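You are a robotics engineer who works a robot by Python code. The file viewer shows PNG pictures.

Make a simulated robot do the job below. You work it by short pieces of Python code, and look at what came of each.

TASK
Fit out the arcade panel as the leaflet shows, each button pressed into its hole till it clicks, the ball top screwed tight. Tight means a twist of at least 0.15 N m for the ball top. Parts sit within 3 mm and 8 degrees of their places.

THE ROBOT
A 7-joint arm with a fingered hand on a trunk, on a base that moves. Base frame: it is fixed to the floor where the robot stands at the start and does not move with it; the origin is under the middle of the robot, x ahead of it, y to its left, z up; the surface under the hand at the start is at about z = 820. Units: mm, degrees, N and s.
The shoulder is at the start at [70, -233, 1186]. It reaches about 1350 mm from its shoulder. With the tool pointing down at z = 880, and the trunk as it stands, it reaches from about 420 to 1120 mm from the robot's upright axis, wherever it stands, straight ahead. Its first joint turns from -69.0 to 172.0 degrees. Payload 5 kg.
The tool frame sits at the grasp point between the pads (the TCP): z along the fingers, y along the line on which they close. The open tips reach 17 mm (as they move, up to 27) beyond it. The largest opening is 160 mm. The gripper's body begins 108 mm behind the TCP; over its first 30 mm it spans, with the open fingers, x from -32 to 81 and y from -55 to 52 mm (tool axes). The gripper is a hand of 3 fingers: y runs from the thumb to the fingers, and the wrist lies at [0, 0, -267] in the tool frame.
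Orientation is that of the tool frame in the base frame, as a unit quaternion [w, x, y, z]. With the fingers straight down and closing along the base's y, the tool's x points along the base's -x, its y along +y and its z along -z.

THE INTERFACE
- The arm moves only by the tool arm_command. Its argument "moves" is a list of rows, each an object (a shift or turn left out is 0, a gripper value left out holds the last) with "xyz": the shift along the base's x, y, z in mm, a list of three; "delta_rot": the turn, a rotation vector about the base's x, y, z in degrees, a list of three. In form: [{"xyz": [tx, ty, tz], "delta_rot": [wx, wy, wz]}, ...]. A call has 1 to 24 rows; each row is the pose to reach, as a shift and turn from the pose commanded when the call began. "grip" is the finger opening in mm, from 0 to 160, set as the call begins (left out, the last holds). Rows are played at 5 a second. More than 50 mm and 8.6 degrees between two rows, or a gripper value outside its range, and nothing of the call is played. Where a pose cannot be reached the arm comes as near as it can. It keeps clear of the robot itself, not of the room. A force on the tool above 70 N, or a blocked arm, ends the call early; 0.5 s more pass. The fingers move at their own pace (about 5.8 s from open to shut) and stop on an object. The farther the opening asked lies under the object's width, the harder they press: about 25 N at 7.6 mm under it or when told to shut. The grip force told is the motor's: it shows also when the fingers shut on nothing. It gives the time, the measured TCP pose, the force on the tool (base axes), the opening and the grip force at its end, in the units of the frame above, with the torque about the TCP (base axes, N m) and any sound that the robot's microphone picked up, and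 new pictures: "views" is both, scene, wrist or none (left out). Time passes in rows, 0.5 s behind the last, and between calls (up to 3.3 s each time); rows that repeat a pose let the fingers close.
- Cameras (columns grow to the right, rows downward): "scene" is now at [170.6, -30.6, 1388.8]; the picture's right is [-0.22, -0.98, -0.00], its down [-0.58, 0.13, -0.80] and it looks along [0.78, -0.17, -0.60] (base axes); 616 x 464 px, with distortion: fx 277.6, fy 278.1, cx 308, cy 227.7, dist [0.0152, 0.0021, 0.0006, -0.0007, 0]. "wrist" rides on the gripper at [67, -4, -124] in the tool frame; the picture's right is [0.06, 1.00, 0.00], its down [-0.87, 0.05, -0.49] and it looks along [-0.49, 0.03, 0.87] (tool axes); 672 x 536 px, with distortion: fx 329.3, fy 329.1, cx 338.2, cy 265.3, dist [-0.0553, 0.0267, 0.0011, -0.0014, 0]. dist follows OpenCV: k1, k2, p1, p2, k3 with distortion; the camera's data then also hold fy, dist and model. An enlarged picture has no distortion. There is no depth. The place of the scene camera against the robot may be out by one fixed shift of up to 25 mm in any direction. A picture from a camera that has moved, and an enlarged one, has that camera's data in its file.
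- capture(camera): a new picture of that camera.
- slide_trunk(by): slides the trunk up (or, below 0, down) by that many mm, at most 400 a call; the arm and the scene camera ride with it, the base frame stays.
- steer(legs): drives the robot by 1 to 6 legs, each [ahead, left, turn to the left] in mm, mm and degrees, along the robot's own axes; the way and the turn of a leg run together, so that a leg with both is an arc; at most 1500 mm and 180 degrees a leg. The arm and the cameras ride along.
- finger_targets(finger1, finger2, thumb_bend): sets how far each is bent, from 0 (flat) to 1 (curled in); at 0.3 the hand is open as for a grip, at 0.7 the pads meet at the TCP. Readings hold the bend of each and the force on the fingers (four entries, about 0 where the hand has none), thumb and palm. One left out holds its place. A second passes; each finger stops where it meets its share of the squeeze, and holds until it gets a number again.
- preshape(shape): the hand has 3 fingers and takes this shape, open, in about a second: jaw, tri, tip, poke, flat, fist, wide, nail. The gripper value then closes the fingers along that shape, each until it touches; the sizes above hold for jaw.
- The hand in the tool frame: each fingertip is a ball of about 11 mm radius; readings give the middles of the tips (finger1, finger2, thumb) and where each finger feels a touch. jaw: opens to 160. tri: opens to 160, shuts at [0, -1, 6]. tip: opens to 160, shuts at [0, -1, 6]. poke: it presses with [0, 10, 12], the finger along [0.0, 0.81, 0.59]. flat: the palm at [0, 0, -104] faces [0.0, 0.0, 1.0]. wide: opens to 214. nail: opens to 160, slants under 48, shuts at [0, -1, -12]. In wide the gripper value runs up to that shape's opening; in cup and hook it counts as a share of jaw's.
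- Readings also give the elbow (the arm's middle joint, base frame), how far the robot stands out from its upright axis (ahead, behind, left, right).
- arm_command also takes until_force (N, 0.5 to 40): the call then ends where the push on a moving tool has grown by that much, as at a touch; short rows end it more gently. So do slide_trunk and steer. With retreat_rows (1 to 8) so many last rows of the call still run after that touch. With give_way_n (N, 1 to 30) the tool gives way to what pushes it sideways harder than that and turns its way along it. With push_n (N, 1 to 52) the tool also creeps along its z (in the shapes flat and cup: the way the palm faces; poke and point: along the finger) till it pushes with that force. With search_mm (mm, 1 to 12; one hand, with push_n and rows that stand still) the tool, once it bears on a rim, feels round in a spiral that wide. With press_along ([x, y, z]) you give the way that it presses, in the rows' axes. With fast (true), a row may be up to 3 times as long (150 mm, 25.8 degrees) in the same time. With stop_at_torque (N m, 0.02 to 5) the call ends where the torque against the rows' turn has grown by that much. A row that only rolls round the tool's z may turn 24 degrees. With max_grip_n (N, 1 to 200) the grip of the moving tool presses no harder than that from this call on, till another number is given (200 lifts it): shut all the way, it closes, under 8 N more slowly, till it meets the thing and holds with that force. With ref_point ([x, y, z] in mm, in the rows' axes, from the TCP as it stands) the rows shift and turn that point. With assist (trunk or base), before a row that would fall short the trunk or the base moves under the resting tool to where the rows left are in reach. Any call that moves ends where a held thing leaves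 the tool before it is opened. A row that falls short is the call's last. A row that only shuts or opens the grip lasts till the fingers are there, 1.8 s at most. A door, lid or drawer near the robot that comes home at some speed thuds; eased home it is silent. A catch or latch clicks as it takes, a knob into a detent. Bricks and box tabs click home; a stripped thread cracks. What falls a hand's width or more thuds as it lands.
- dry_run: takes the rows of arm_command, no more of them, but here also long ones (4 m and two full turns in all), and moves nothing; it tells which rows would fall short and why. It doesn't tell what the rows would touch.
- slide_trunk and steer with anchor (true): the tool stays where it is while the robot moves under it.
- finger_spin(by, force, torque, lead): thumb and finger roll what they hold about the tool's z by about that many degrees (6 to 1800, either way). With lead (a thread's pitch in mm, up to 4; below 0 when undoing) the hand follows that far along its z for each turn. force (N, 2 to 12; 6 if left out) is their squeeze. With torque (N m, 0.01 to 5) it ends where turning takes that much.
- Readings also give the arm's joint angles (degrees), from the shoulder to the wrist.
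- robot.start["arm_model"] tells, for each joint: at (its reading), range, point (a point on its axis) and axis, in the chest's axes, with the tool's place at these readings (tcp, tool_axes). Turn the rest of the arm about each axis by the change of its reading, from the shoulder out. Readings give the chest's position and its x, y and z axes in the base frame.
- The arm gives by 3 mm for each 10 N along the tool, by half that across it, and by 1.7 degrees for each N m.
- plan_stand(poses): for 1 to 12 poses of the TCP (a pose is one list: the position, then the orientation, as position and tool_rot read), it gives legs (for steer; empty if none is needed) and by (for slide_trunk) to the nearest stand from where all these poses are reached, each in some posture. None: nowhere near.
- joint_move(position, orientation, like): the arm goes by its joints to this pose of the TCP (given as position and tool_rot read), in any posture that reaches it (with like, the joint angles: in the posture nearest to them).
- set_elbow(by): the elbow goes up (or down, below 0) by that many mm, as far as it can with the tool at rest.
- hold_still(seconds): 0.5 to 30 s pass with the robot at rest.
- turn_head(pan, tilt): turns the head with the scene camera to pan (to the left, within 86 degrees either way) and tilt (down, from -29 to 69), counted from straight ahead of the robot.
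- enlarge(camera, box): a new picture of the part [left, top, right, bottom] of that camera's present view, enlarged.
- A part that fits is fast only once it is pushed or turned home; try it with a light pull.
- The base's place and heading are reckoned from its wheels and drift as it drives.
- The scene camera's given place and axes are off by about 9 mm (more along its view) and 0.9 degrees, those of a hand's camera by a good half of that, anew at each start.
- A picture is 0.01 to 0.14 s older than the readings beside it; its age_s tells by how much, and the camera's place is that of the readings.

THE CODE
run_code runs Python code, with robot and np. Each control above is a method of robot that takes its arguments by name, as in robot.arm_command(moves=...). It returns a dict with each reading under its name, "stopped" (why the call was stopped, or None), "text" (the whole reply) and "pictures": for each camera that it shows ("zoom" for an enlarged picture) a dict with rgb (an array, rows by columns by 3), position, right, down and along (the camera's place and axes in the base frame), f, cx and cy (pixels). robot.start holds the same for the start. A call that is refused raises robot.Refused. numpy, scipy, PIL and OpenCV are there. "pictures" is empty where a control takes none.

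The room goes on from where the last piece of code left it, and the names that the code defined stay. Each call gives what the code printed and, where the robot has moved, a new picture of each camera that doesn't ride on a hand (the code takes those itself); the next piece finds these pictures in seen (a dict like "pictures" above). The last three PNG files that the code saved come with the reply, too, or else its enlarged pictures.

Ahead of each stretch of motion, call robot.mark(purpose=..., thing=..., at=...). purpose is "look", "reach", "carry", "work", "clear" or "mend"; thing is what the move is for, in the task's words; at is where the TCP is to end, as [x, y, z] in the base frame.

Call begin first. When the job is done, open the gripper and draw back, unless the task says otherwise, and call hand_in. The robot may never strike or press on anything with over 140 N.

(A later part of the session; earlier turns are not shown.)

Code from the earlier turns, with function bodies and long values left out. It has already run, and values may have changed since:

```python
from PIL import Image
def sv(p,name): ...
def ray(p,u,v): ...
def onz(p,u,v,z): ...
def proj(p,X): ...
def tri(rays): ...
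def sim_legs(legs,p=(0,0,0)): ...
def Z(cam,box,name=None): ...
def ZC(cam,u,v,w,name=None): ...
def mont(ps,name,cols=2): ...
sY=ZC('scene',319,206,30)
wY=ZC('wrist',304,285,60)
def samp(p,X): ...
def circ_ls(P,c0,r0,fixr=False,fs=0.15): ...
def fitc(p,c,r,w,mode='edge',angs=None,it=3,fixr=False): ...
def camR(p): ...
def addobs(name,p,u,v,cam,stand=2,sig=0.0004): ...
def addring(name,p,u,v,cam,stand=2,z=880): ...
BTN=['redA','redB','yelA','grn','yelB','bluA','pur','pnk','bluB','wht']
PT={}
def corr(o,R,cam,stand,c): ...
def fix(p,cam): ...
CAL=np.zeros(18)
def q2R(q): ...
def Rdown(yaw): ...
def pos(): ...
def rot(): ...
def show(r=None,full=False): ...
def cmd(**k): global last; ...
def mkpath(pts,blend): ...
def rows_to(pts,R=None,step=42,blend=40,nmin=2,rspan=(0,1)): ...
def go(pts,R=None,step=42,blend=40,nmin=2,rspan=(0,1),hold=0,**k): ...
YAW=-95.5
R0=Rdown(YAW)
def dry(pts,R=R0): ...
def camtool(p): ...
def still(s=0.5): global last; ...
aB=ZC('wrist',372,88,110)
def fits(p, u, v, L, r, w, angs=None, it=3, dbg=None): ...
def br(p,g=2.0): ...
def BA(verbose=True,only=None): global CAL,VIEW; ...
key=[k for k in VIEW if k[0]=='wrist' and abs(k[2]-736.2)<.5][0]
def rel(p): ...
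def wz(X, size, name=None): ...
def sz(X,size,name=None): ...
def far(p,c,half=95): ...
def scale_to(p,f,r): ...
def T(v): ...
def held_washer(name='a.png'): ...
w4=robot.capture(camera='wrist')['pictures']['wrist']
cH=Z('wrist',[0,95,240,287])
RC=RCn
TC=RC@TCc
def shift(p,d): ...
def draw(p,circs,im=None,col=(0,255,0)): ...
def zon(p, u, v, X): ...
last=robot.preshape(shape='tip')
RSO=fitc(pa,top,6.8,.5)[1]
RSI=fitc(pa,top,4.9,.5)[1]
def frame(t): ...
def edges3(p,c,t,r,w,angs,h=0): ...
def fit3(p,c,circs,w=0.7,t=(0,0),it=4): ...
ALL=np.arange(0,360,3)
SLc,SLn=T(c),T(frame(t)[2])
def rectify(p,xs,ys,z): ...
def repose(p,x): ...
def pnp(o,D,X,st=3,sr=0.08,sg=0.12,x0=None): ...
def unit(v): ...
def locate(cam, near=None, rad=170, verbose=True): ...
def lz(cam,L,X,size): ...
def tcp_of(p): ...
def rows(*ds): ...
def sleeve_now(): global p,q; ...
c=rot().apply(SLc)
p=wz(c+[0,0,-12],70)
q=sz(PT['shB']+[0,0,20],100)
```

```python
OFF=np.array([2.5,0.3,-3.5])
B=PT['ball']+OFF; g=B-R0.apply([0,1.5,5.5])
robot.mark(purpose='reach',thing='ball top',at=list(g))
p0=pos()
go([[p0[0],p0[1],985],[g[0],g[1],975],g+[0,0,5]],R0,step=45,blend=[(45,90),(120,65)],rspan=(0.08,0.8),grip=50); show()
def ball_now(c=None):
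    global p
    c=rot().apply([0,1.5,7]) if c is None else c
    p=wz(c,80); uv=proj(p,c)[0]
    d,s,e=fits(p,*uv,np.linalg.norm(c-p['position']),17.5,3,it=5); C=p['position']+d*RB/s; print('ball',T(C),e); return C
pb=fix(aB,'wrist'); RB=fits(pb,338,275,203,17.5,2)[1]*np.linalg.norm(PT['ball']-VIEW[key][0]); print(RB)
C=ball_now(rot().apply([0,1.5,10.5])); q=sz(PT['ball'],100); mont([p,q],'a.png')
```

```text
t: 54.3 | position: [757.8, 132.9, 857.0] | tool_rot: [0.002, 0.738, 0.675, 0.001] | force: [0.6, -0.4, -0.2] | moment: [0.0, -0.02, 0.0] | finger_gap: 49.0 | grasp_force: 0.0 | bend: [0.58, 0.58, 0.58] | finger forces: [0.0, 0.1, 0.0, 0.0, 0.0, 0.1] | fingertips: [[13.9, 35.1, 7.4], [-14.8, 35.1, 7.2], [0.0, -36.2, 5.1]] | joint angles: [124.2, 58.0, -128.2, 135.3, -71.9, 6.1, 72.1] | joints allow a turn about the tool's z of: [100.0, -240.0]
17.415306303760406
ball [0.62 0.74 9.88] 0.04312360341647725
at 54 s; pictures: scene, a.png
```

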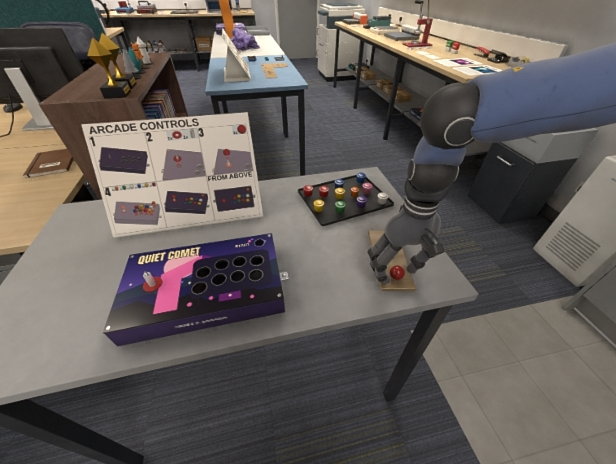

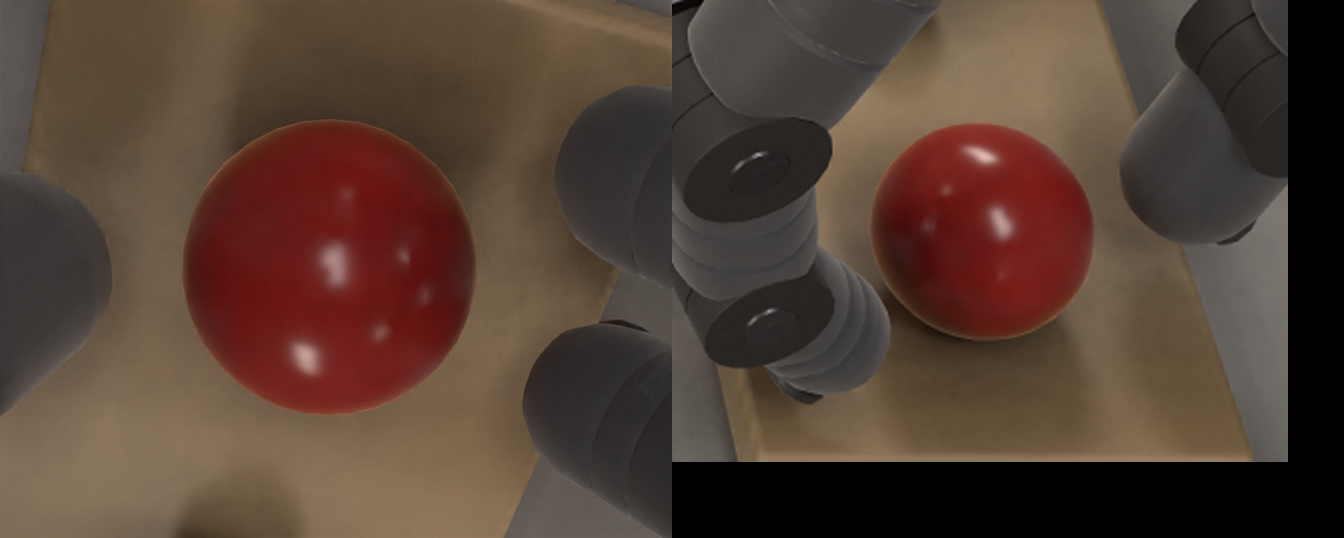

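```python
d=C-rot().apply([-0.1,1.6,5.6])
cmd(moves=rows(d*[1,1,.8],d),grip=42); show(); C=ball_now()
cmd(moves=rows(*[[0,0,0]]*2),grip=0,max_grip_n=10); show()
def ball_held(P=None,c=None):
    global p
    c=rot().apply([0,1.6,5.6]) if c is None else c
    p=wz(c,60) if P is None else P; uv=proj(p,c)[0]
    d,s,e=fits(p,*uv,np.linalg.norm(c-p['position']),17.5,2,angs=np.r_[70:150:2,205:305:2],it=5); C=p['position']+d*RB/s; print('ball',T(C) if P is None else C,e); return C
C=ball_held(); q=sz(PT['ball'],100); mont([p,q],'a.png')
```

```text
t: 55.2 | position: [757.0, 133.8, 852.9] | tool_rot: [0.002, 0.738, 0.675, 0.001] | force: [-0.2, 0.7, 0.6] | moment: [0.01, 0.01, 0.01] | finger_gap: 43.4 | grasp_force: 0.1 | bend: [0.6, 0.59, 0.59] | finger forces: [0.0, 0.1, 0.0, 0.0, 0.0, 0.1] | fingertips: [[14.7, 32.4, 6.2], [-14.7, 32.0, 6.1], [-0.6, -33.0, 4.2]] | joint angles: [123.7, 58.1, -128.3, 135.3, -71.7, 5.6, 71.9] | joints allow a turn about the tool's z of: [100.0, -240.0]
ball [0.17 1.07 5.68] 0.041770609693166705
t: 56.7 | position: [756.7, 133.9, 852.8] | tool_rot: [0.002, 0.738, 0.675, 0.001] | force: [-0.3, 0.1, -0.8] | mean force: [-0.36, -0.02, 0.03] | moment: [0.03, -0.02, 0.01] | finger_gap: 27.0 | grasp_force: 10.0 | bend: [0.64, 0.64, 0.63] | finger forces: [3.9, 2.9, 0.1, 0.1, 7.3, 0.0] | fingertips: [[15.6, 22.9, 5.7], [-14.7, 22.1, 6.2], [-0.3, -23.2, 3.7]] | touch: [[11.3, 14.6, 6.1], [-9.7, 16.2, 6.4], [-0.4, -13.6, 4.8]] | joint angles: [123.7, 58.1, -128.3, 135.3, -71.7, 5.6, 71.9] | joints allow a turn about the tool's z of: [100.0, -240.0]
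ball [0.53 2.91 5.08] 0.03882443724218021
at 57 s; pictures: scene, a.png
```

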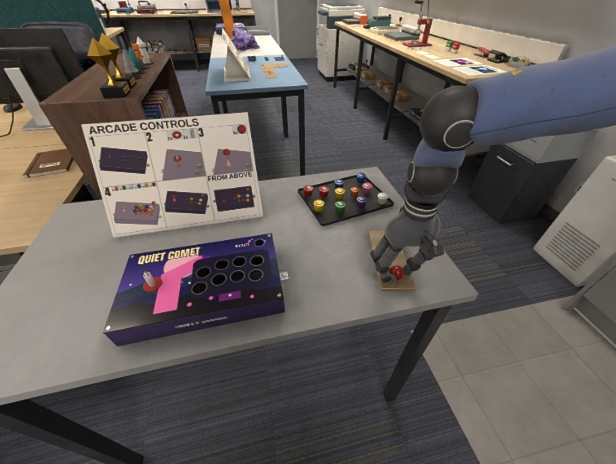

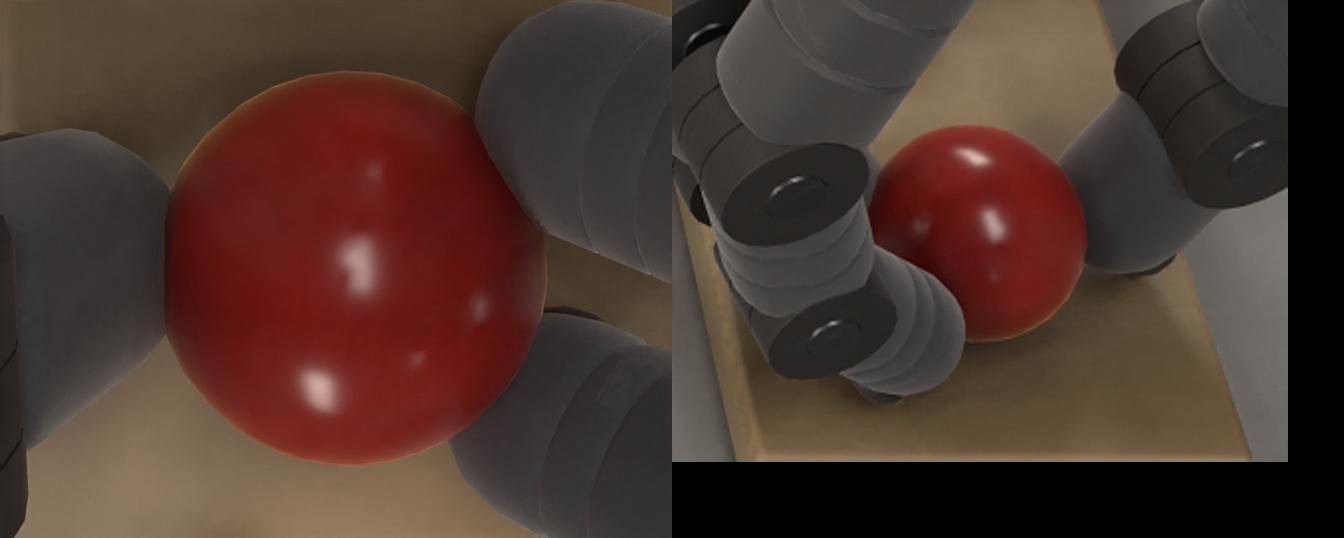

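```python
BC=T(C); RBall=Rdown(YAW+165)
tgt=PT['shT']+[1,-0.5,-3.5]+[0,0,15+10]-RBall.apply(BC)
robot.mark(purpose='carry',thing='ball top',at=list(tgt-[0,0,11]))
p0=pos(); rw=rows_to([[p0[0],p0[1],1000],[tgt[0],tgt[1],1005],tgt],RBall,step=45,blend=[(115,130),(130,50)],rspan=(0.02,0.97))
print(len(rw),np.abs(np.diff([0]+[r_['delta_rot'][2] for r_ in rw])).max()); dr=robot.dry_run(moves=rw)['text']; print(dr)
if dr.startswith('every row'):
    cmd(moves=rw,views='wrist'); show(); sv(last['pictures']['wrist'],'w.png')
```

```text
24 8.0966756559393
every row is in reach
fingertips at the last pose, as now bent (base frame): [[1270.0, 15.0, 945.0], [1280.0, 43.0, 945.0], [1319.0, 12.0, 947.0]]
t: 62.1 | position: [1297.5, 20.9, 951.2] | tool_rot: [0.002, -0.569, 0.823, -0.002] | force: [0.2, 0.6, -0.2] | moment: [-0.01, 0.01, 0.01] | finger_gap: 27.1 | grasp_force: 9.7 | bend: [0.64, 0.64, 0.63] | finger forces: [4.2, 3.1, 0.1, 0.1, 7.3, 0.1] | fingertips: [[15.0, 22.2, 6.5], [-14.5, 21.5, 6.2], [-0.3, -23.2, 3.7]] | touch: [[10.9, 14.7, 6.1], [-8.9, 15.4, 5.8], [-1.1, -14.9, 3.6]] | joint angles: [125.2, -2.0, -113.3, 106.6, -56.4, 26.6, -55.4] | joints allow a turn about the tool's z of: [230.0, -130.0]
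at 62 s; pictures: scene, w.png
```

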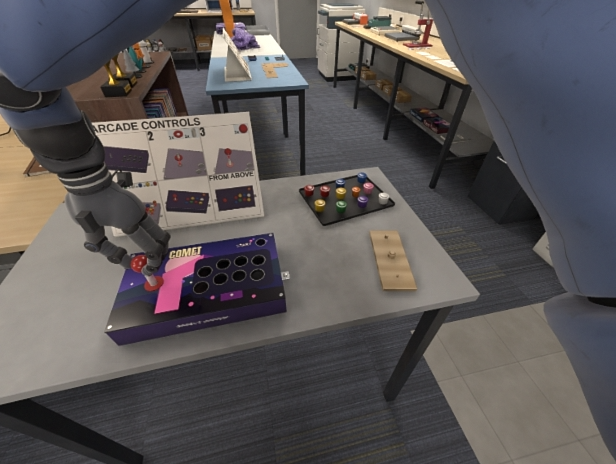

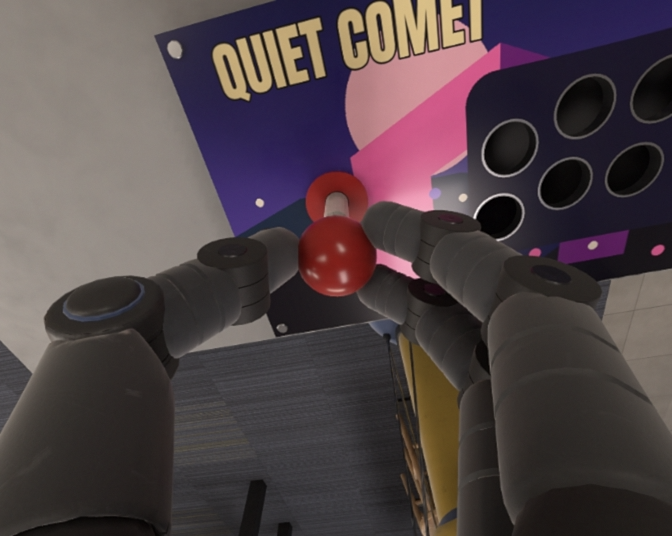

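```python
def ball_on_shaft(guess,sang=None):
    global p,q
    Lw=locate('wrist',PT['shB'],140); Ls=locate('scene',PT['shB'],180)
    p=lz('wrist',Lw,guess,70); q=lz('scene',Ls,guess-[0,0,15],110)
    Cw=ball_held(p,guess); im=q['rgb'].copy()
    d,s,e=fits(q,*proj(q,Cw)[0],np.linalg.norm(Cw-q['position']),17.4,1.2,angs=sang,it=5,dbg=im)
    X,er=tri([(p['position'],unit(Cw-p['position'])),(q['position'],d)])
    print('wrist',Cw-PT['shB'],'tri',X-PT['shB'],np.round(er,2),'r',s*np.linalg.norm(X-q['position']),'tool',T(X-tcp_of(p)))
    mont([p,im],'a.png'); return X-PT['shB'],X-tcp_of(p)
e,cb=ball_on_shaft(PT['shT']+[0,0,25.5])
```

```text
locate failed wrist ['f1']
loc scene [ 0.25 -0.41 -0.05  0.02  0.02  0.  ] n 22 med 0.08 max 0.16
Traceback (most recent call last):
  File "code45", line 11, in <module>
    e,cb=ball_on_shaft(PT['shT']+[0,0,25.5])
         ~~~~~~~~~~~~~^^^^^^^^^^^^^^^^^^^^^^
  File "code45", line 5, in ball_on_shaft
    p=lz('wrist',Lw,guess,70); q=lz('scene',Ls,guess-[0,0,15],110)
  File "code37", line 43, in lz
    p=L(robot.capture(camera=cam)['pictures'][cam]); uv=proj(p,X)[0]
TypeError: 'NoneType' object is not callable
at 62 s; pictures: 242_zoom.png, 243_zoom.png, 244_zoom.png
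```

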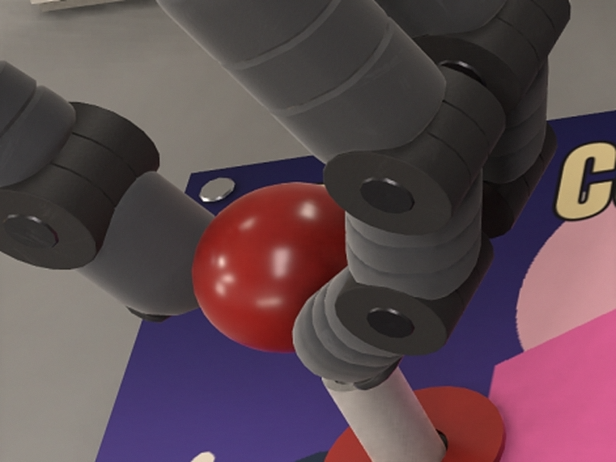

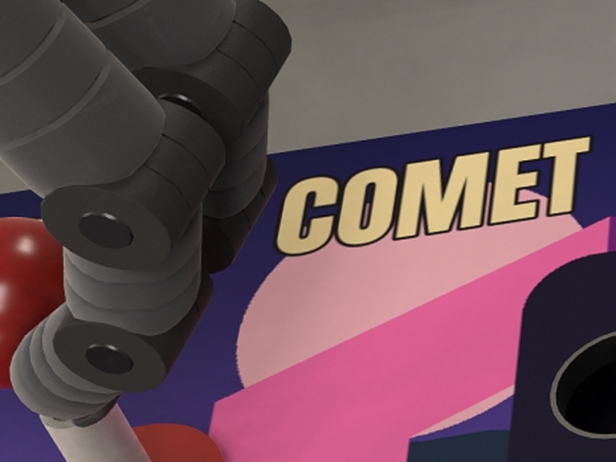

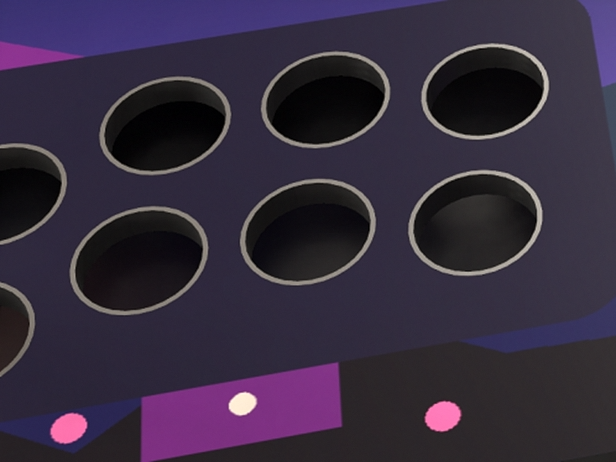

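```python
DCAM=RC.T@np.array([0.5,2.6,3.8])
def fix(p,cam):
    o,R=corr(np.array(p['position'],float),camR(p),cam,2,CAL)
    if cam=='wrist': o=o+R@DCAM-OFF
    q=dict(p); q['position']=o; q['right'],q['down'],q['along']=R.T; return q
e,cb=ball_on_shaft(PT['shT']+[0,0,25.5],np.r_[95:295:3])
```

```text
loc wrist [-1.23  0.32  0.96 -0.01  0.    0.05] n 13 med 0.09 max 0.40
loc scene [ 0.25 -0.41 -0.05  0.02  0.02  0.  ] n 22 med 0.08 max 0.16
ball [1292.84   21.77  950.38] 0.039724412593452385
wrist [ 0.06  0.58 68.61] tri [ 0.23  1.03 67.71] [0.02 0.02] r 17.49360279868212 tool [0.18 2.88 5.5 ]
at 62 s; pictures: a.png
```

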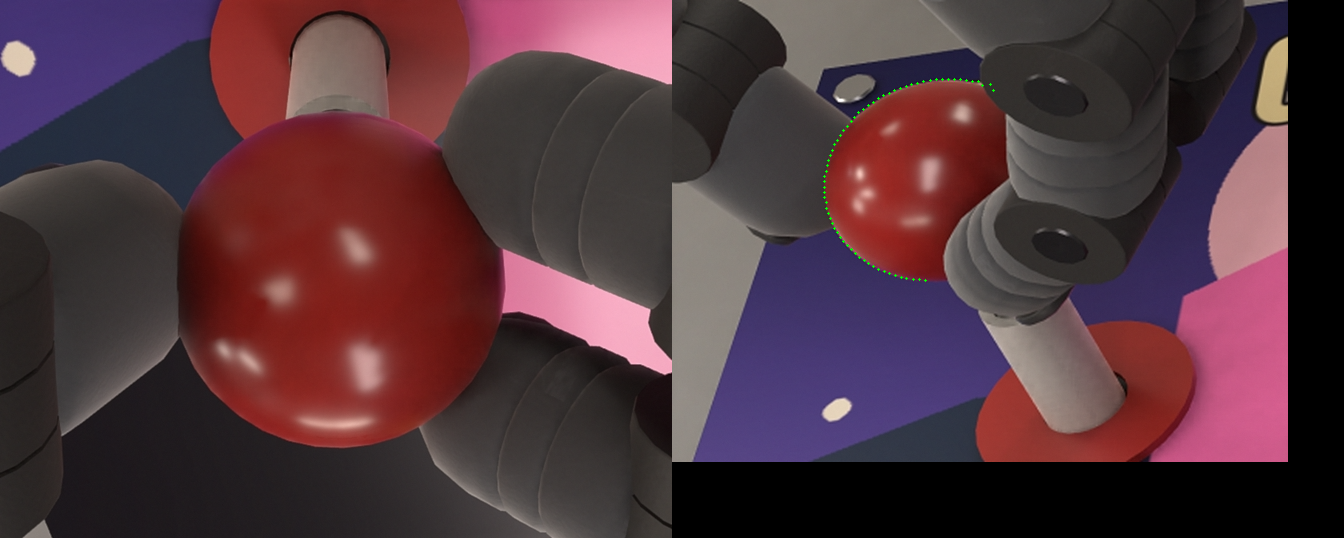

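```python
RB=17.5
sh=np.array([-0.05,-1.25,0])
cmd(moves=rows(*[sh-[0,0,z] for z in (3.5,7,9,10.2,11.2,12.2,13.2,14.2,15.2,16.2)]),until_force=3); show()
still(); show()
e,cb=ball_on_shaft(PT['shB']+[0,0,67.7+pos()[2]-951.2],np.r_[95:295:3])
```

```text
t: 64.8 | position: [1297.1, 20.8, 936.2] | tool_rot: [0.002, -0.569, 0.823, -0.002] | force: [2.7, 0.7, -2.2] | moment: [0.02, 0.0, 0.0] | finger_gap: 26.6 | grasp_force: 10.2 | bend: [0.64, 0.64, 0.63] | finger forces: [4.0, 3.1, 0.0, 0.1, 7.7, 0.0] | fingertips: [[15.0, 22.2, 6.5], [-15.1, 22.1, 5.0], [-0.3, -23.2, 3.7]] | touch: [[10.6, 14.8, 6.2], [-9.2, 16.6, 6.2], [-1.4, -15.1, 3.4]] | joint angles: [124.1, -2.2, -113.8, 106.7, -56.1, 25.4, -55.3] | joints allow a turn about the tool's z of: [230.0, -130.0] | stopped in row 10: the force on the tool changed by as much as was asked; the commanded pose now lies on the row's line, as far along as the tool got
t: 65.3 | position: [1297.1, 20.8, 936.2] | tool_rot: [0.002, -0.569, 0.823, -0.002] | force: [1.2, 0.9, -2.3] | mean force: [1.9, 0.74, -1.94] | moment: [-0.03, 0.01, 0.01] | finger_gap: 26.6 | grasp_force: 10.5 | bend: [0.64, 0.64, 0.63] | finger forces: [3.8, 3.0, 0.0, 0.0, 7.8, 0.0] | fingertips: [[15.0, 22.2, 6.5], [-15.1, 22.1, 5.0], [-0.3, -23.2, 3.7]] | touch: [[10.2, 14.9, 6.7], [-9.1, 16.6, 6.1], [-0.9, -15.0, 4.1]] | joint angles: [124.1, -2.2, -113.8, 106.7, -56.1, 25.4, -55.3]
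loc wrist [-0.63  1.28  0.8  -0.   -0.    0.05] n 12 med 0.08 max 0.25
loc scene [ 0.26 -0.37 -0.04  0.02  0.02 -0.  ] n 21 med 0.09 max 0.19
ball [1292.64   21.29  935.05] 0.03908102967910487
wrist [-0.14  0.1  53.27] tri [-0.04  0.17 53.18] [0.08 0.08] r 17.39448847032211 tool [0.07 2.42 5.54]
at 65 s; pictures: scene, a.png
```

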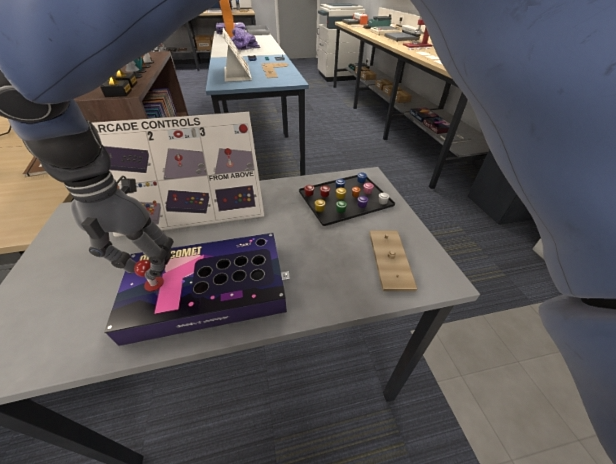

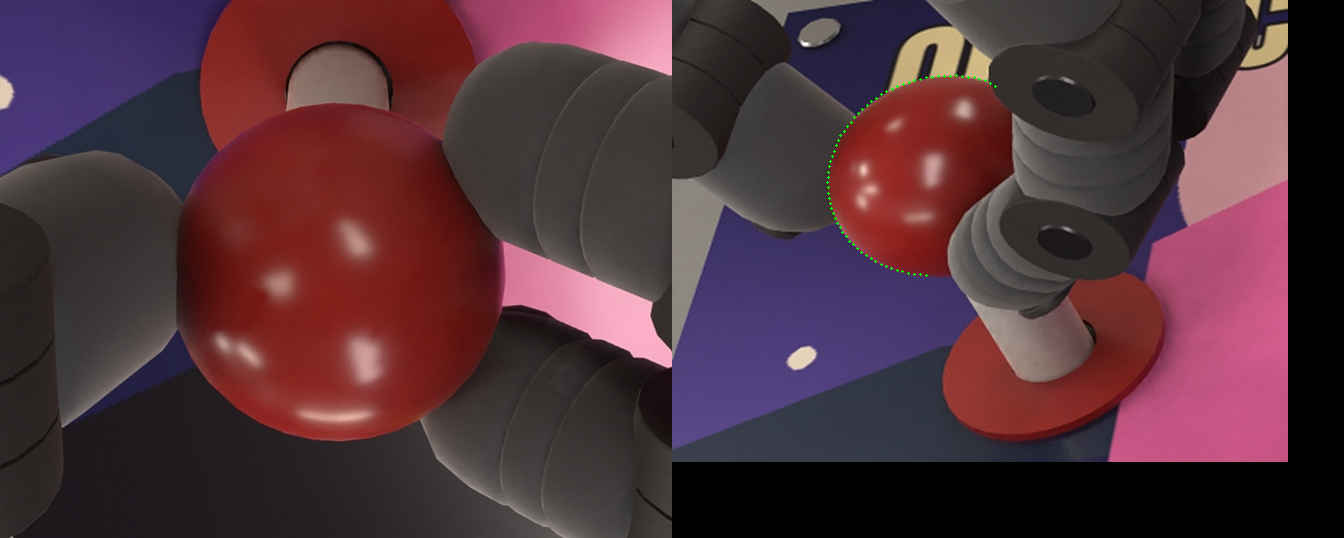

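```python
robot.mark(purpose='work',thing='ball top',at=[1294,21,932])
def turn(deg,per,off=(0.1,2.75,0),shift=(0,0,0),dz=0,**k):
    # deg>0: clockwise from above, about the ball's axis
    n=2
    while True:
        kk=np.arange(n); v=np.minimum(1,np.minimum((kk+1)/2,(n-kk)/2)); u=np.cumsum(v)/v.sum()
        if v.max()/v.sum()*abs(deg)<=per or n==24: break
        n+=1
    mv=[dict(xyz=[float(x) for x in np.array(shift)*min(1,(i+1)/2)+[0,0,dz*a]],delta_rot=[0,0,float(-deg*a)]) for i,a in enumerate(u)]
    rp=[float(x) for x in rot().apply(off)]
    try: return cmd(moves=mv,ref_point=rp,**k)
    except robot.Refused as ex:
        print('refused:',ex); return cmd(moves=mv,ref_point=rp,fast=True,**k)
turn(215,14,shift=(0.45,0.1,-0.6),dz=-0.6,stop_at_torque=0.12); show()
e,cb=ball_on_shaft(PT['shB']+[0,0,52.3])
```

```text
t: 69.1 | position: [1293.7, 22.7, 936.5] | tool_rot: [-0.005, 0.955, 0.295, -0.001] | force: [3.1, 1.7, -0.6] | moment: [-0.05, -0.03, 0.04] | finger_gap: 25.9 | grasp_force: 8.3 | bend: [0.64, 0.64, 0.64] | finger forces: [6.4, 3.6, 0.1, 0.1, 7.6, 0.1] | fingertips: [[15.0, 22.2, 6.5], [-15.0, 23.3, 6.0], [-0.5, -22.4, 3.2]] | touch: [[10.4, 16.9, 7.2], [-9.3, 16.5, 5.5], [-1.3, -13.5, 4.3]] | joint angles: [114.0, 0.8, -102.7, 105.2, -72.0, 20.2, 155.1] | joints allow a turn about the tool's z of: [20.0, -310.0]
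loc wrist [-0.68 -0.21  0.64  0.08 -0.03  0.05] n 8 med 0.09 max 0.32
loc scene [-0.13 -0.16  0.05  0.    0.01  0.02] n 22 med 0.07 max 0.27
ball [1292.8    21.22  933.89] 0.03867454959034511
wrist [ 0.03  0.04 52.12] tri [ 0.05  0.02 52.39] [0.12 0.12] r 17.559924552096675 tool [0.22 3.32 5.51]
at 69 s; pictures: scene, a.png
```

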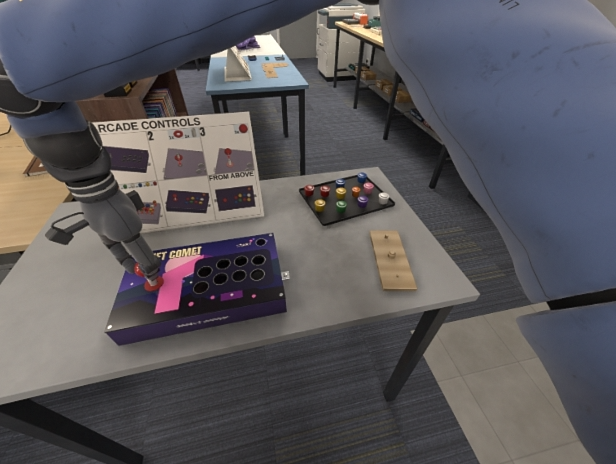

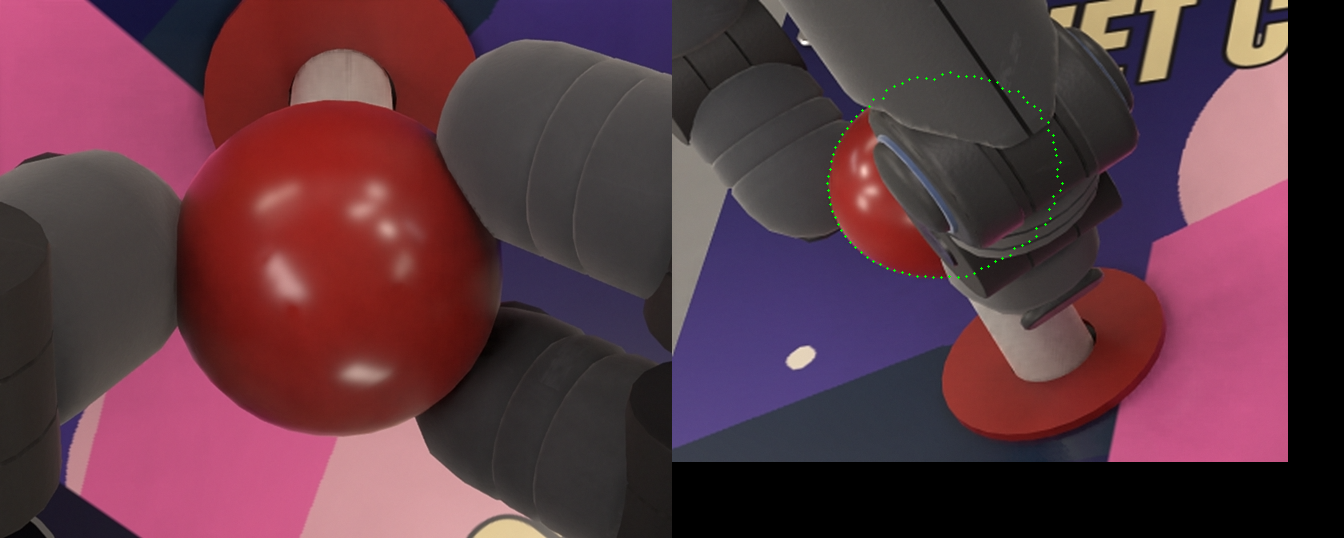

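```python
def regrip(back,shift=(0,0,0),g=10):
    cmd(moves=rows([0,0,0]),grip=42)
    turn(-back,23,shift=shift)
    if last['stopped']: show(); return False
    cmd(moves=rows([0,0,0],[0,0,0]),grip=0,max_grip_n=g); show(); return True
def ball_h():
    global q
    Ls=locate('scene',PT['shB']+[-60,30,0],90,verbose=False); G=PT['shB']+[0,0,BH]; q=lz('scene',Ls,G-[0,0,15],110); im=q['rgb'].copy()
    d,s,e=fits(q,*proj(q,G)[0],np.linalg.norm(G-q['position']),17.45,1.2,angs=np.r_[92:225:2],it=5,dbg=im)
    X=zon(q,*proj(q,q['position']+d*600)[0],G); print('ball height',X-PT['shB'],s*np.linalg.norm(X-q['position'])); Image.fromarray(im).save('a.png'); return X[2]-PT['shB'][2]
BH=51.5
if regrip(285,(0.6,0.3,-0.1)):
    turn(285,16,dz=-1.0,stop_at_torque=0.12); show(); BH=ball_h()
```

```text
t: 76.0 | position: [1297.2, 23.4, 933.7] | tool_rot: [-0.003, 0.937, -0.348, 0.0] | force: [0.1, 0.9, 0.2] | mean force: [-0.03, -0.02, 0.08] | moment: [-0.04, 0.04, 0.0] | finger_gap: 25.5 | grasp_force: 7.1 | bend: [0.63, 0.63, 0.64] | finger forces: [2.1, 2.6, 0.0, 0.1, 5.4, 0.1] | fingertips: [[14.8, 24.8, 4.6], [-14.7, 24.9, 6.0], [0.6, -23.7, 5.3]] | touch: [[10.0, 16.0, 6.4], [-9.7, 17.5, 6.9], [-1.2, -13.6, 5.6]] | joint angles: [137.2, -9.7, -128.8, 108.4, -32.0, 31.5, -116.5] | joints allow a turn about the tool's z of: [300.0, -50.0]
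t: 80.3 | position: [1292.8, 21.8, 933.3] | tool_rot: [-0.002, 0.956, 0.293, -0.001] | force: [-0.9, -0.5, 0.6] | moment: [-0.01, -0.02, 0.04] | finger_gap: 25.0 | grasp_force: 7.1 | bend: [0.64, 0.64, 0.64] | finger forces: [4.1, 3.5, 0.0, 0.0, 6.9, 0.0] | fingertips: [[15.0, 22.9, 6.1], [-15.1, 22.9, 6.3], [0.2, -21.7, 5.5]] | touch: [[9.8, 16.7, 6.3], [-8.8, 16.6, 7.1], [-0.1, -12.6, 5.2]] | joint angles: [114.6, 0.6, -103.5, 105.6, -71.0, 20.2, 155.7] | joints allow a turn about the tool's z of: [20.0, -300.0]
ball height [ 0.12  0.05 51.67] 17.411031394284944
at 80 s; pictures: scene, a.png
```

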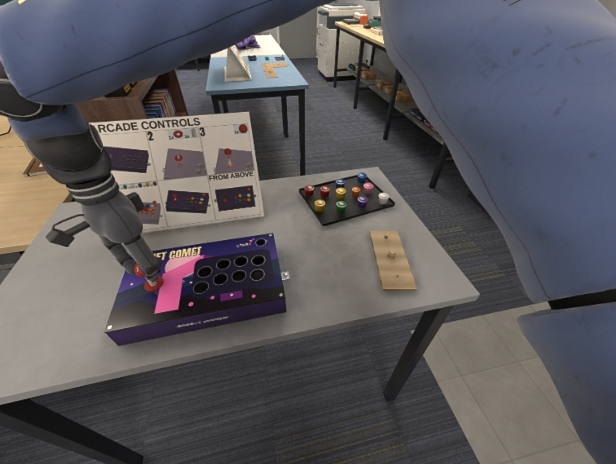

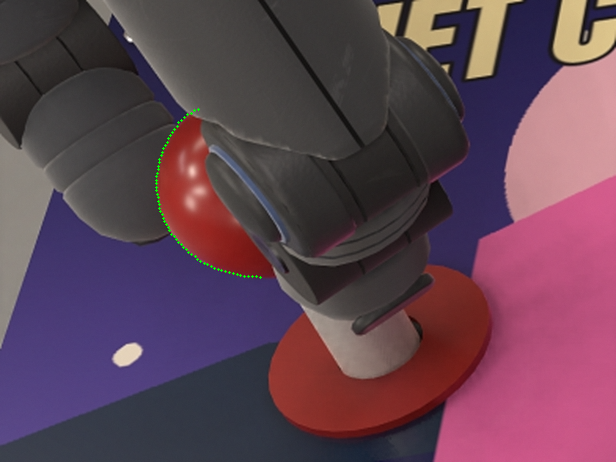

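```python
for i in range(3):
    if not regrip(290,(0,0,0.2 if i==0 else 0),g=12): break
    turn(290,16,dz=-0.8,stop_at_torque=0.10); show(); BH-=0.8; BH=ball_h()
    if last['stopped']: break
```

```text
t: 86.2 | position: [1298.6, 22.6, 933.9] | tool_rot: [-0.006, 0.951, -0.308, -0.001] | force: [0.8, 0.5, 0.4] | mean force: [0.06, 0.41, 0.24] | moment: [0.01, 0.01, 0.04] | finger_gap: 25.6 | grasp_force: 11.9 | bend: [0.64, 0.64, 0.64] | finger forces: [4.6, 4.4, 0.1, 0.0, 9.6, 0.1] | fingertips: [[15.4, 23.9, 6.3], [-14.6, 24.0, 6.6], [-0.2, -22.6, 5.1]] | touch: [[10.9, 16.9, 6.8], [-11.0, 16.6, 6.4], [0.5, -12.7, 7.8]] | joint angles: [138.6, -10.8, -130.6, 108.4, -28.7, 32.3, -120.4] | joints allow a turn about the tool's z of: [310.0, -40.0]
t: 90.8 | position: [1293.6, 22.5, 934.4] | tool_rot: [-0.004, 0.955, 0.295, -0.002] | force: [-1.3, 0.8, 0.0] | moment: [0.03, 0.03, 0.02] | finger_gap: 25.1 | grasp_force: 12.2 | bend: [0.64, 0.64, 0.65] | finger forces: [5.4, 4.7, 0.0, 0.0, 10.9, 0.0] | fingertips: [[14.5, 23.1, 6.2], [-14.5, 23.4, 5.4], [-0.2, -22.6, 5.1]] | touch: [[12.1, 16.1, 7.0], [-11.2, 15.1, 7.0], [-0.2, -13.9, 7.2]] | joint angles: [115.0, 0.4, -104.0, 105.5, -70.4, 20.7, 155.7] | joints allow a turn about the tool's z of: [20.0, -290.0]
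ball height [ 0.1   0.05 50.91] 17.41419374097144
t: 96.8 | position: [1296.4, 23.1, 931.9] | tool_rot: [-0.002, 0.952, -0.305, 0.0] | force: [0.0, 1.3, -0.5] | mean force: [0.39, 0.62, 0.04] | moment: [0.04, 0.01, 0.03] | finger_gap: 23.0 | grasp_force: 12.1 | bend: [0.64, 0.64, 0.65] | finger forces: [4.1, 4.9, 0.1, 0.0, 11.6, 0.0] | fingertips: [[14.8, 23.6, 5.8], [-14.8, 22.5, 6.2], [0.5, -22.7, 5.1]] | touch: [[9.9, 17.1, 6.0], [-10.1, 15.9, 7.4], [-1.6, -13.1, 4.8]] | joint angles: [139.6, -11.7, -131.8, 108.8, -26.6, 32.1, -119.7] | joints allow a turn about the tool's z of: [310.0, -30.0]
t: 101.3 | position: [1291.5, 22.4, 932.3] | tool_rot: [-0.003, 0.956, 0.293, -0.001] | force: [0.1, 0.4, 0.3] | moment: [-0.05, 0.0, 0.1] | finger_gap: 22.5 | grasp_force: 12.3 | bend: [0.64, 0.64, 0.65] | finger forces: [5.3, 6.3, 0.0, 0.1, 11.2, 0.1] | fingertips: [[14.8, 23.6, 5.8], [-14.8, 22.5, 6.2], [0.5, -22.7, 5.1]] | touch: [[10.5, 17.0, 7.5], [-10.4, 16.2, 7.7], [-0.2, -12.2, 5.0]] | joint angles: [114.6, 0.7, -103.6, 105.7, -70.7, 20.2, 155.8] | joints allow a turn about the tool's z of: [20.0, -300.0]
ball height [ 0.05  0.02 49.97] 17.4810504444559
t: 107.3 | position: [1297.3, 21.9, 932.3] | tool_rot: [-0.004, 0.952, -0.307, 0.0] | force: [0.0, 2.1, 0.0] | mean force: [0.1, 0.08, -0.01] | moment: [-0.02, 0.01, 0.0] | finger_gap: 23.1 | grasp_force: 12.4 | bend: [0.64, 0.64, 0.65] | finger forces: [4.7, 6.2, 0.1, 0.1, 11.7, 0.0] | fingertips: [[15.1, 23.9, 5.7], [-14.8, 22.8, 6.5], [-0.3, -23.2, 5.1]] | touch: [[11.2, 15.1, 6.0], [-10.7, 15.6, 7.2], [-1.5, -14.2, 7.0]] | joint angles: [138.6, -11.0, -130.9, 108.5, -28.4, 31.9, -120.4] | joints allow a turn about the tool's z of: [310.0, -40.0]
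t: 111.8 | position: [1292.9, 22.7, 932.6] | tool_rot: [-0.003, 0.956, 0.292, -0.001] | force: [1.5, -1.2, 0.1] | moment: [0.02, 0.04, 0.05] | finger_gap: 22.9 | grasp_force: 12.0 | bend: [0.64, 0.64, 0.65] | finger forces: [6.0, 8.1, 0.0, 0.1, 10.7, 0.0] | fingertips: [[15.1, 23.9, 5.7], [-14.8, 22.8, 6.5], [-0.3, -23.2, 5.1]] | touch: [[10.9, 16.2, 6.3], [-10.5, 16.6, 7.3], [-2.5, -13.7, 6.6]] | joint angles: [115.3, 0.4, -104.5, 105.7, -69.8, 20.6, 156.1] | joints allow a turn about the tool's z of: [20.0, -290.0]
ball height [ 0.05  0.02 49.28] 17.45162492624518
at 112 s; pictures: scene, a.png
```

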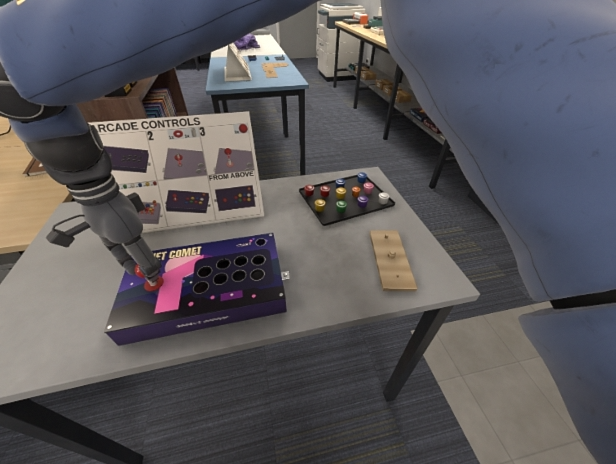

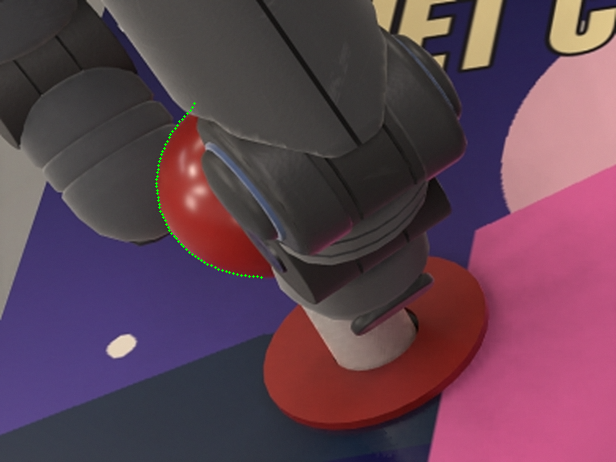

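```python
if regrip(190,g=17):
    turn(180,8,dz=-0.45,stop_at_torque=0.17); show(); BH-=0.3; BH=ball_h()
```

```text
t: 116.9 | position: [1297.3, 19.3, 932.2] | tool_rot: [0.004, -0.376, 0.927, -0.001] | force: [1.1, -2.0, -0.4] | mean force: [0.73, -0.43, 0.22] | moment: [-0.02, 0.02, -0.04] | finger_gap: 25.3 | grasp_force: 17.1 | bend: [0.64, 0.64, 0.64] | finger forces: [7.4, 5.7, 0.0, 0.0, 15.8, 0.1] | fingertips: [[15.6, 23.9, 6.4], [-15.4, 23.2, 5.4], [-0.8, -23.2, 4.3]] | touch: [[11.7, 16.0, 5.8], [-9.8, 17.5, 6.2], [0.3, -13.6, 4.8]] | joint angles: [132.3, -6.6, -123.7, 107.7, -40.8, 29.1, -25.1] | joints allow a turn about the tool's z of: [210.0, -90.0]
t: 121.4 | position: [1291.9, 20.8, 931.6] | tool_rot: [0.0, 0.735, 0.679, -0.001] | force: [0.4, 0.3, 1.5] | moment: [-0.01, 0.06, 0.06] | finger_gap: 24.2 | grasp_force: 16.9 | bend: [0.64, 0.64, 0.65] | finger forces: [8.4, 7.7, 0.1, 0.1, 14.9, 0.0] | fingertips: [[15.0, 22.8, 5.8], [-15.5, 23.1, 6.1], [0.5, -21.8, 3.6]] | touch: [[10.4, 16.0, 6.1], [-11.6, 16.0, 7.6], [-1.5, -12.9, 7.0]] | joint angles: [119.3, -0.4, -109.1, 106.3, -63.5, 22.7, 106.3] | joints allow a turn about the tool's z of: [70.0, -240.0] | stopped in row 19: the torque grew by the amount asked; the commanded pose is now the measured one
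ball height [ 0.04  0.02 48.96] 17.383755987871858
at 121 s; pictures: scene, a.png
```

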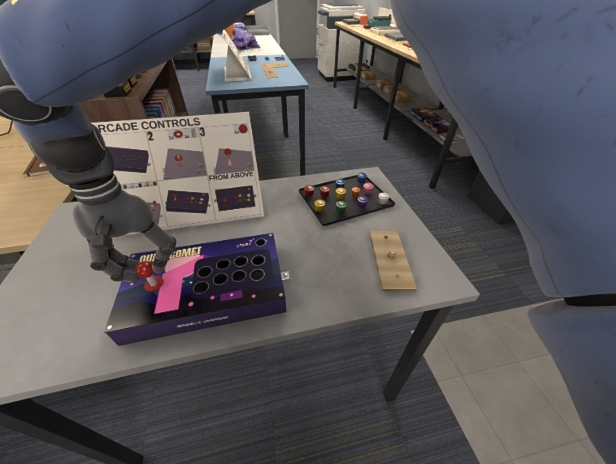

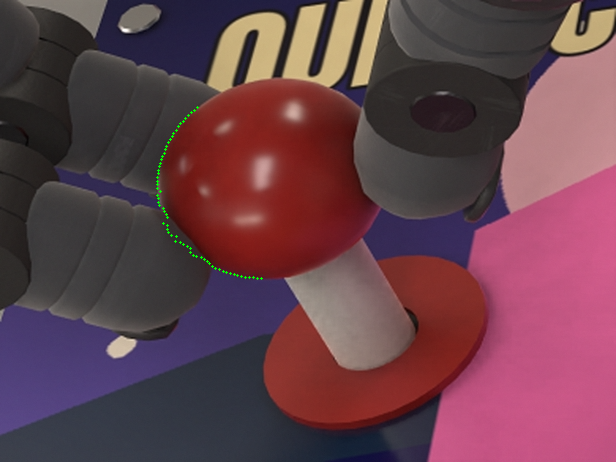

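```python
turn(10,2,stop_at_torque=0.22); show()
```

```text
t: 123.8 | position: [1292.3, 21.3, 931.5] | tool_rot: [-0.003, 0.789, 0.615, 0.0] | force: [0.4, 3.9, 1.8] | moment: [-0.04, 0.06, 0.3] | finger_gap: 24.4 | grasp_force: 16.9 | bend: [0.64, 0.64, 0.65] | finger forces: [11.4, 7.7, 0.0, 0.1, 15.5, 0.0] | fingertips: [[15.3, 22.1, 6.5], [-15.5, 23.1, 6.1], [0.3, -21.8, 5.0]] | touch: [[10.9, 16.2, 5.8], [-11.2, 17.5, 8.7], [-0.7, -13.1, 5.2]] | joint angles: [118.2, -0.3, -107.9, 105.9, -65.2, 22.5, 115.2] | joints allow a turn about the tool's z of: [60.0, -250.0]
at 124 s; pictures: scene
```

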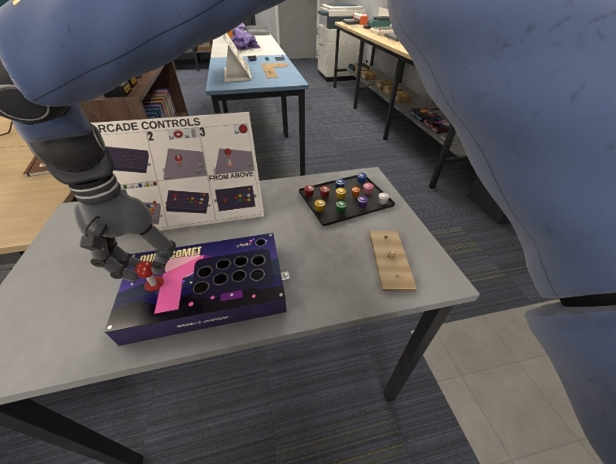

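```python
for n in BTN+['org']: print(n,PT[n])
def viewfix(p,cam):
    k=(cam,2)+tuple(np.round(p['position'],1)); o,R=VIEW[k]; q=dict(p); q['position']=o; q['right'],q['down'],q['along']=R.T; return q
ps=viewfix(sY,'scene'); pw=viewfix(wY,'wrist'); c0=PT['yelA']
def two(z,r,w,side,half=70):
    R=[];rr=[]
    for P in (ps,pw):
        c=np.r_[c0[:2],z]; f=fitc(P,c,r,w,angs=far(P,c,half)+side,it=4); R.append((P['position'],unit(f[0]-P['position']))); rr.append(f)
    X,e=tri(R); print(X,np.round(e,2),[round(f[1]*(P['position'][2]-X[2])/(P['position'][2]-z),2) for f,P in zip(rr,(ps,pw))],[round(f[2],2) for f in rr]); return X
two(828,14.5,2.5,180); two(852,16.5,1.2,0,100); two(849.5,16.5,1,180);
ims=[draw(P,[(np.r_[c0[:2],z],r) for z,r in [(828.5,14.5),(849.5,16.5),(852,16.5),(856.5,12.2)]],br(P,1.4).copy()) for P in (ps,pw)]
qo=sz(PT['org']-[0,0,8],70); qg=sz(PT['wht']-[0,0,8],70)
mont(ims+[br(qo,1.4),br(qg,1.2)],'a.png')
pc=viewfix(cH,'wrist'); print(fitc(pc,PT['f1'],15.1,.45),fitc(pc,PT['f1'],16.2,.45),fitc(pc,PT['st'],12.1,.45))
```

```text
redA [ 850.77 -269.16  851.16]
redB [ 801.73 -248.44  851.16]
yelA [ 843.51 -181.1   851.16]
grn [ 781.79 -155.05  851.17]
yelB [ 755.42 -221.78  851.16]
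bluA [ 736.75 -273.75  851.16]
pur [ 706.84 -158.43  851.17]
pnk [ 656.16 -221.71  851.16]
bluB [ 646.88 -288.26  851.16]
wht [ 634.89 -155.61  851.16]
org [ 705.49 -213.55  852.21]
[ 842.76 -182.55  826.32] [0.1 0.1] [np.float64(13.88), np.float64(14.8)] [0.06, 0.02]
[ 843.22 -181.    852.06] [0. 0.] [np.float64(16.57), np.float64(16.67)] [0.07, 0.02]
[ 843.23 -180.96  848.94] [0.01 0.01] [np.float64(16.76), np.float64(16.68)] [0.06, 0.02]
(array([1197.75,   60.6 ,  881.78]), np.float64(14.915065577882249), 0.02025241813569245, 1.0) (array([1197.76,   60.6 ,  881.78]), np.float64(16.213953400004986), 0.022402073224615293, 1.0) (array([1051.97,  -35.27,  881.78]), np.float64(11.89959892307823), 0.025506848976066365, 1.0)
at 124 s; pictures: a.png
```

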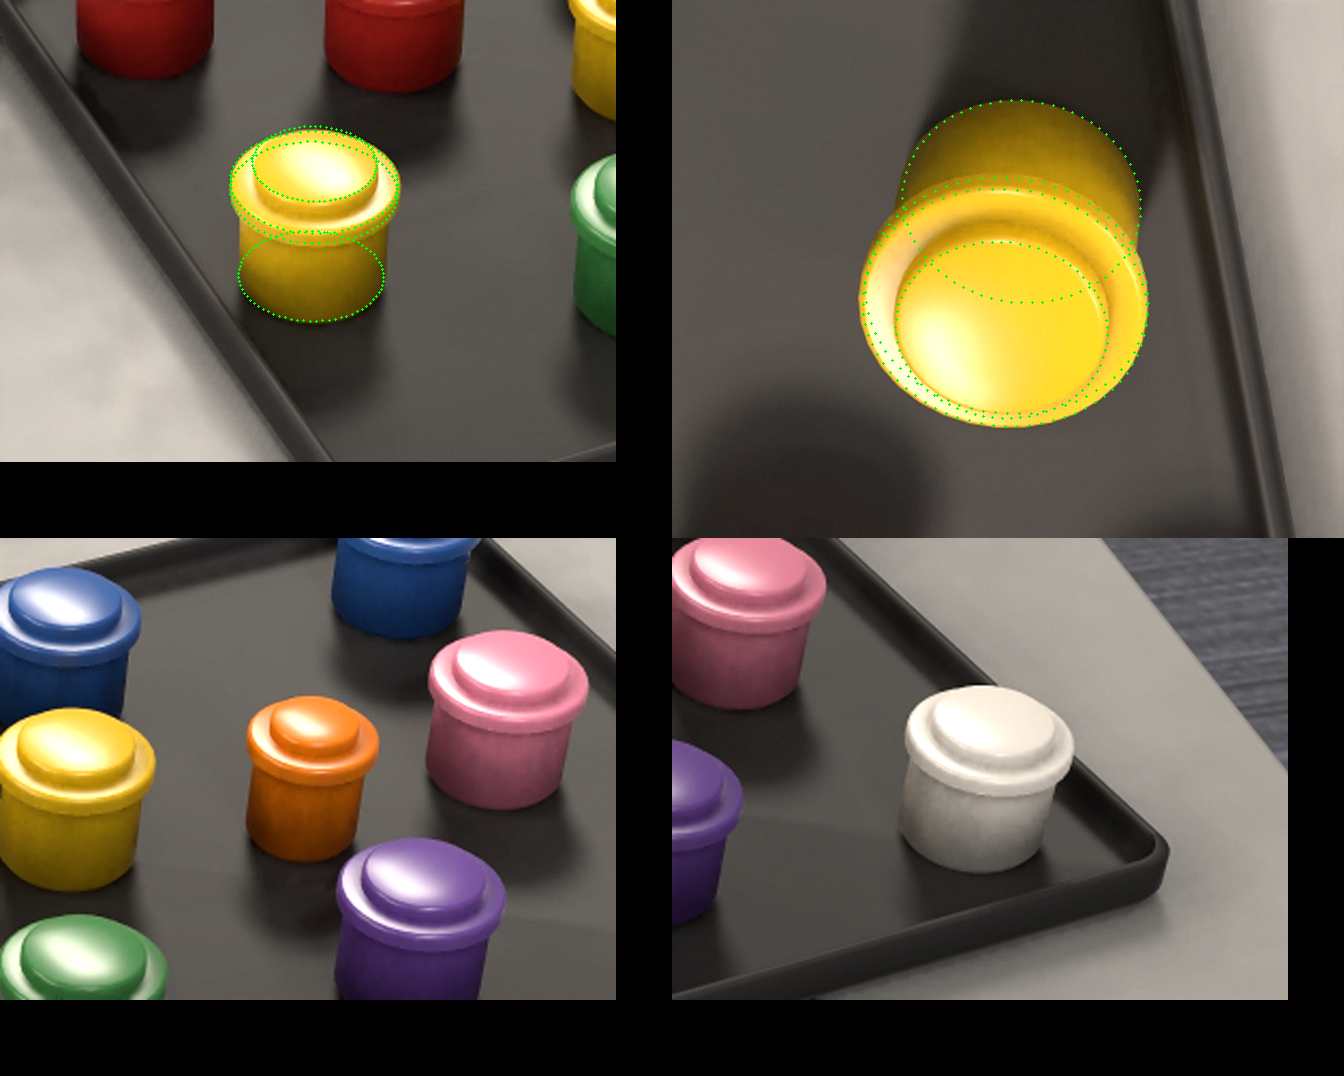

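```python
pt=dict(w4); pt['position']=TC; pt['right'],pt['down'],pt['along']=RC.T
def onx(p,u,v,x): o,d=ray(p,u,v); return o+d*(x-o[0])/d[0]
for n,a,xs in [('F dist',(453,221),(25,27)),('F mid',(553,275),(26,28)),('T dist',(227,250),(12,14)),('T mid',(97,298),(13,15))]:
    print(n,[onx(pt,*a,x) for x in xs])
```

```text
F dist [array([25.  , 44.22, -9.75]), array([ 27.  ,  42.1 , -15.08])]
F mid [array([ 26.  ,  59.31, -48.18]), array([ 28.  ,  56.4 , -51.77])]
T dist [array([ 12.  , -36.88, -16.52]), array([ 14.  , -35.54, -20.34])]
T mid [array([ 13.  , -62.2 , -49.86]), array([ 15.  , -59.9 , -52.52])]
at 124 s; pictures: none, as the robot has not moved
```

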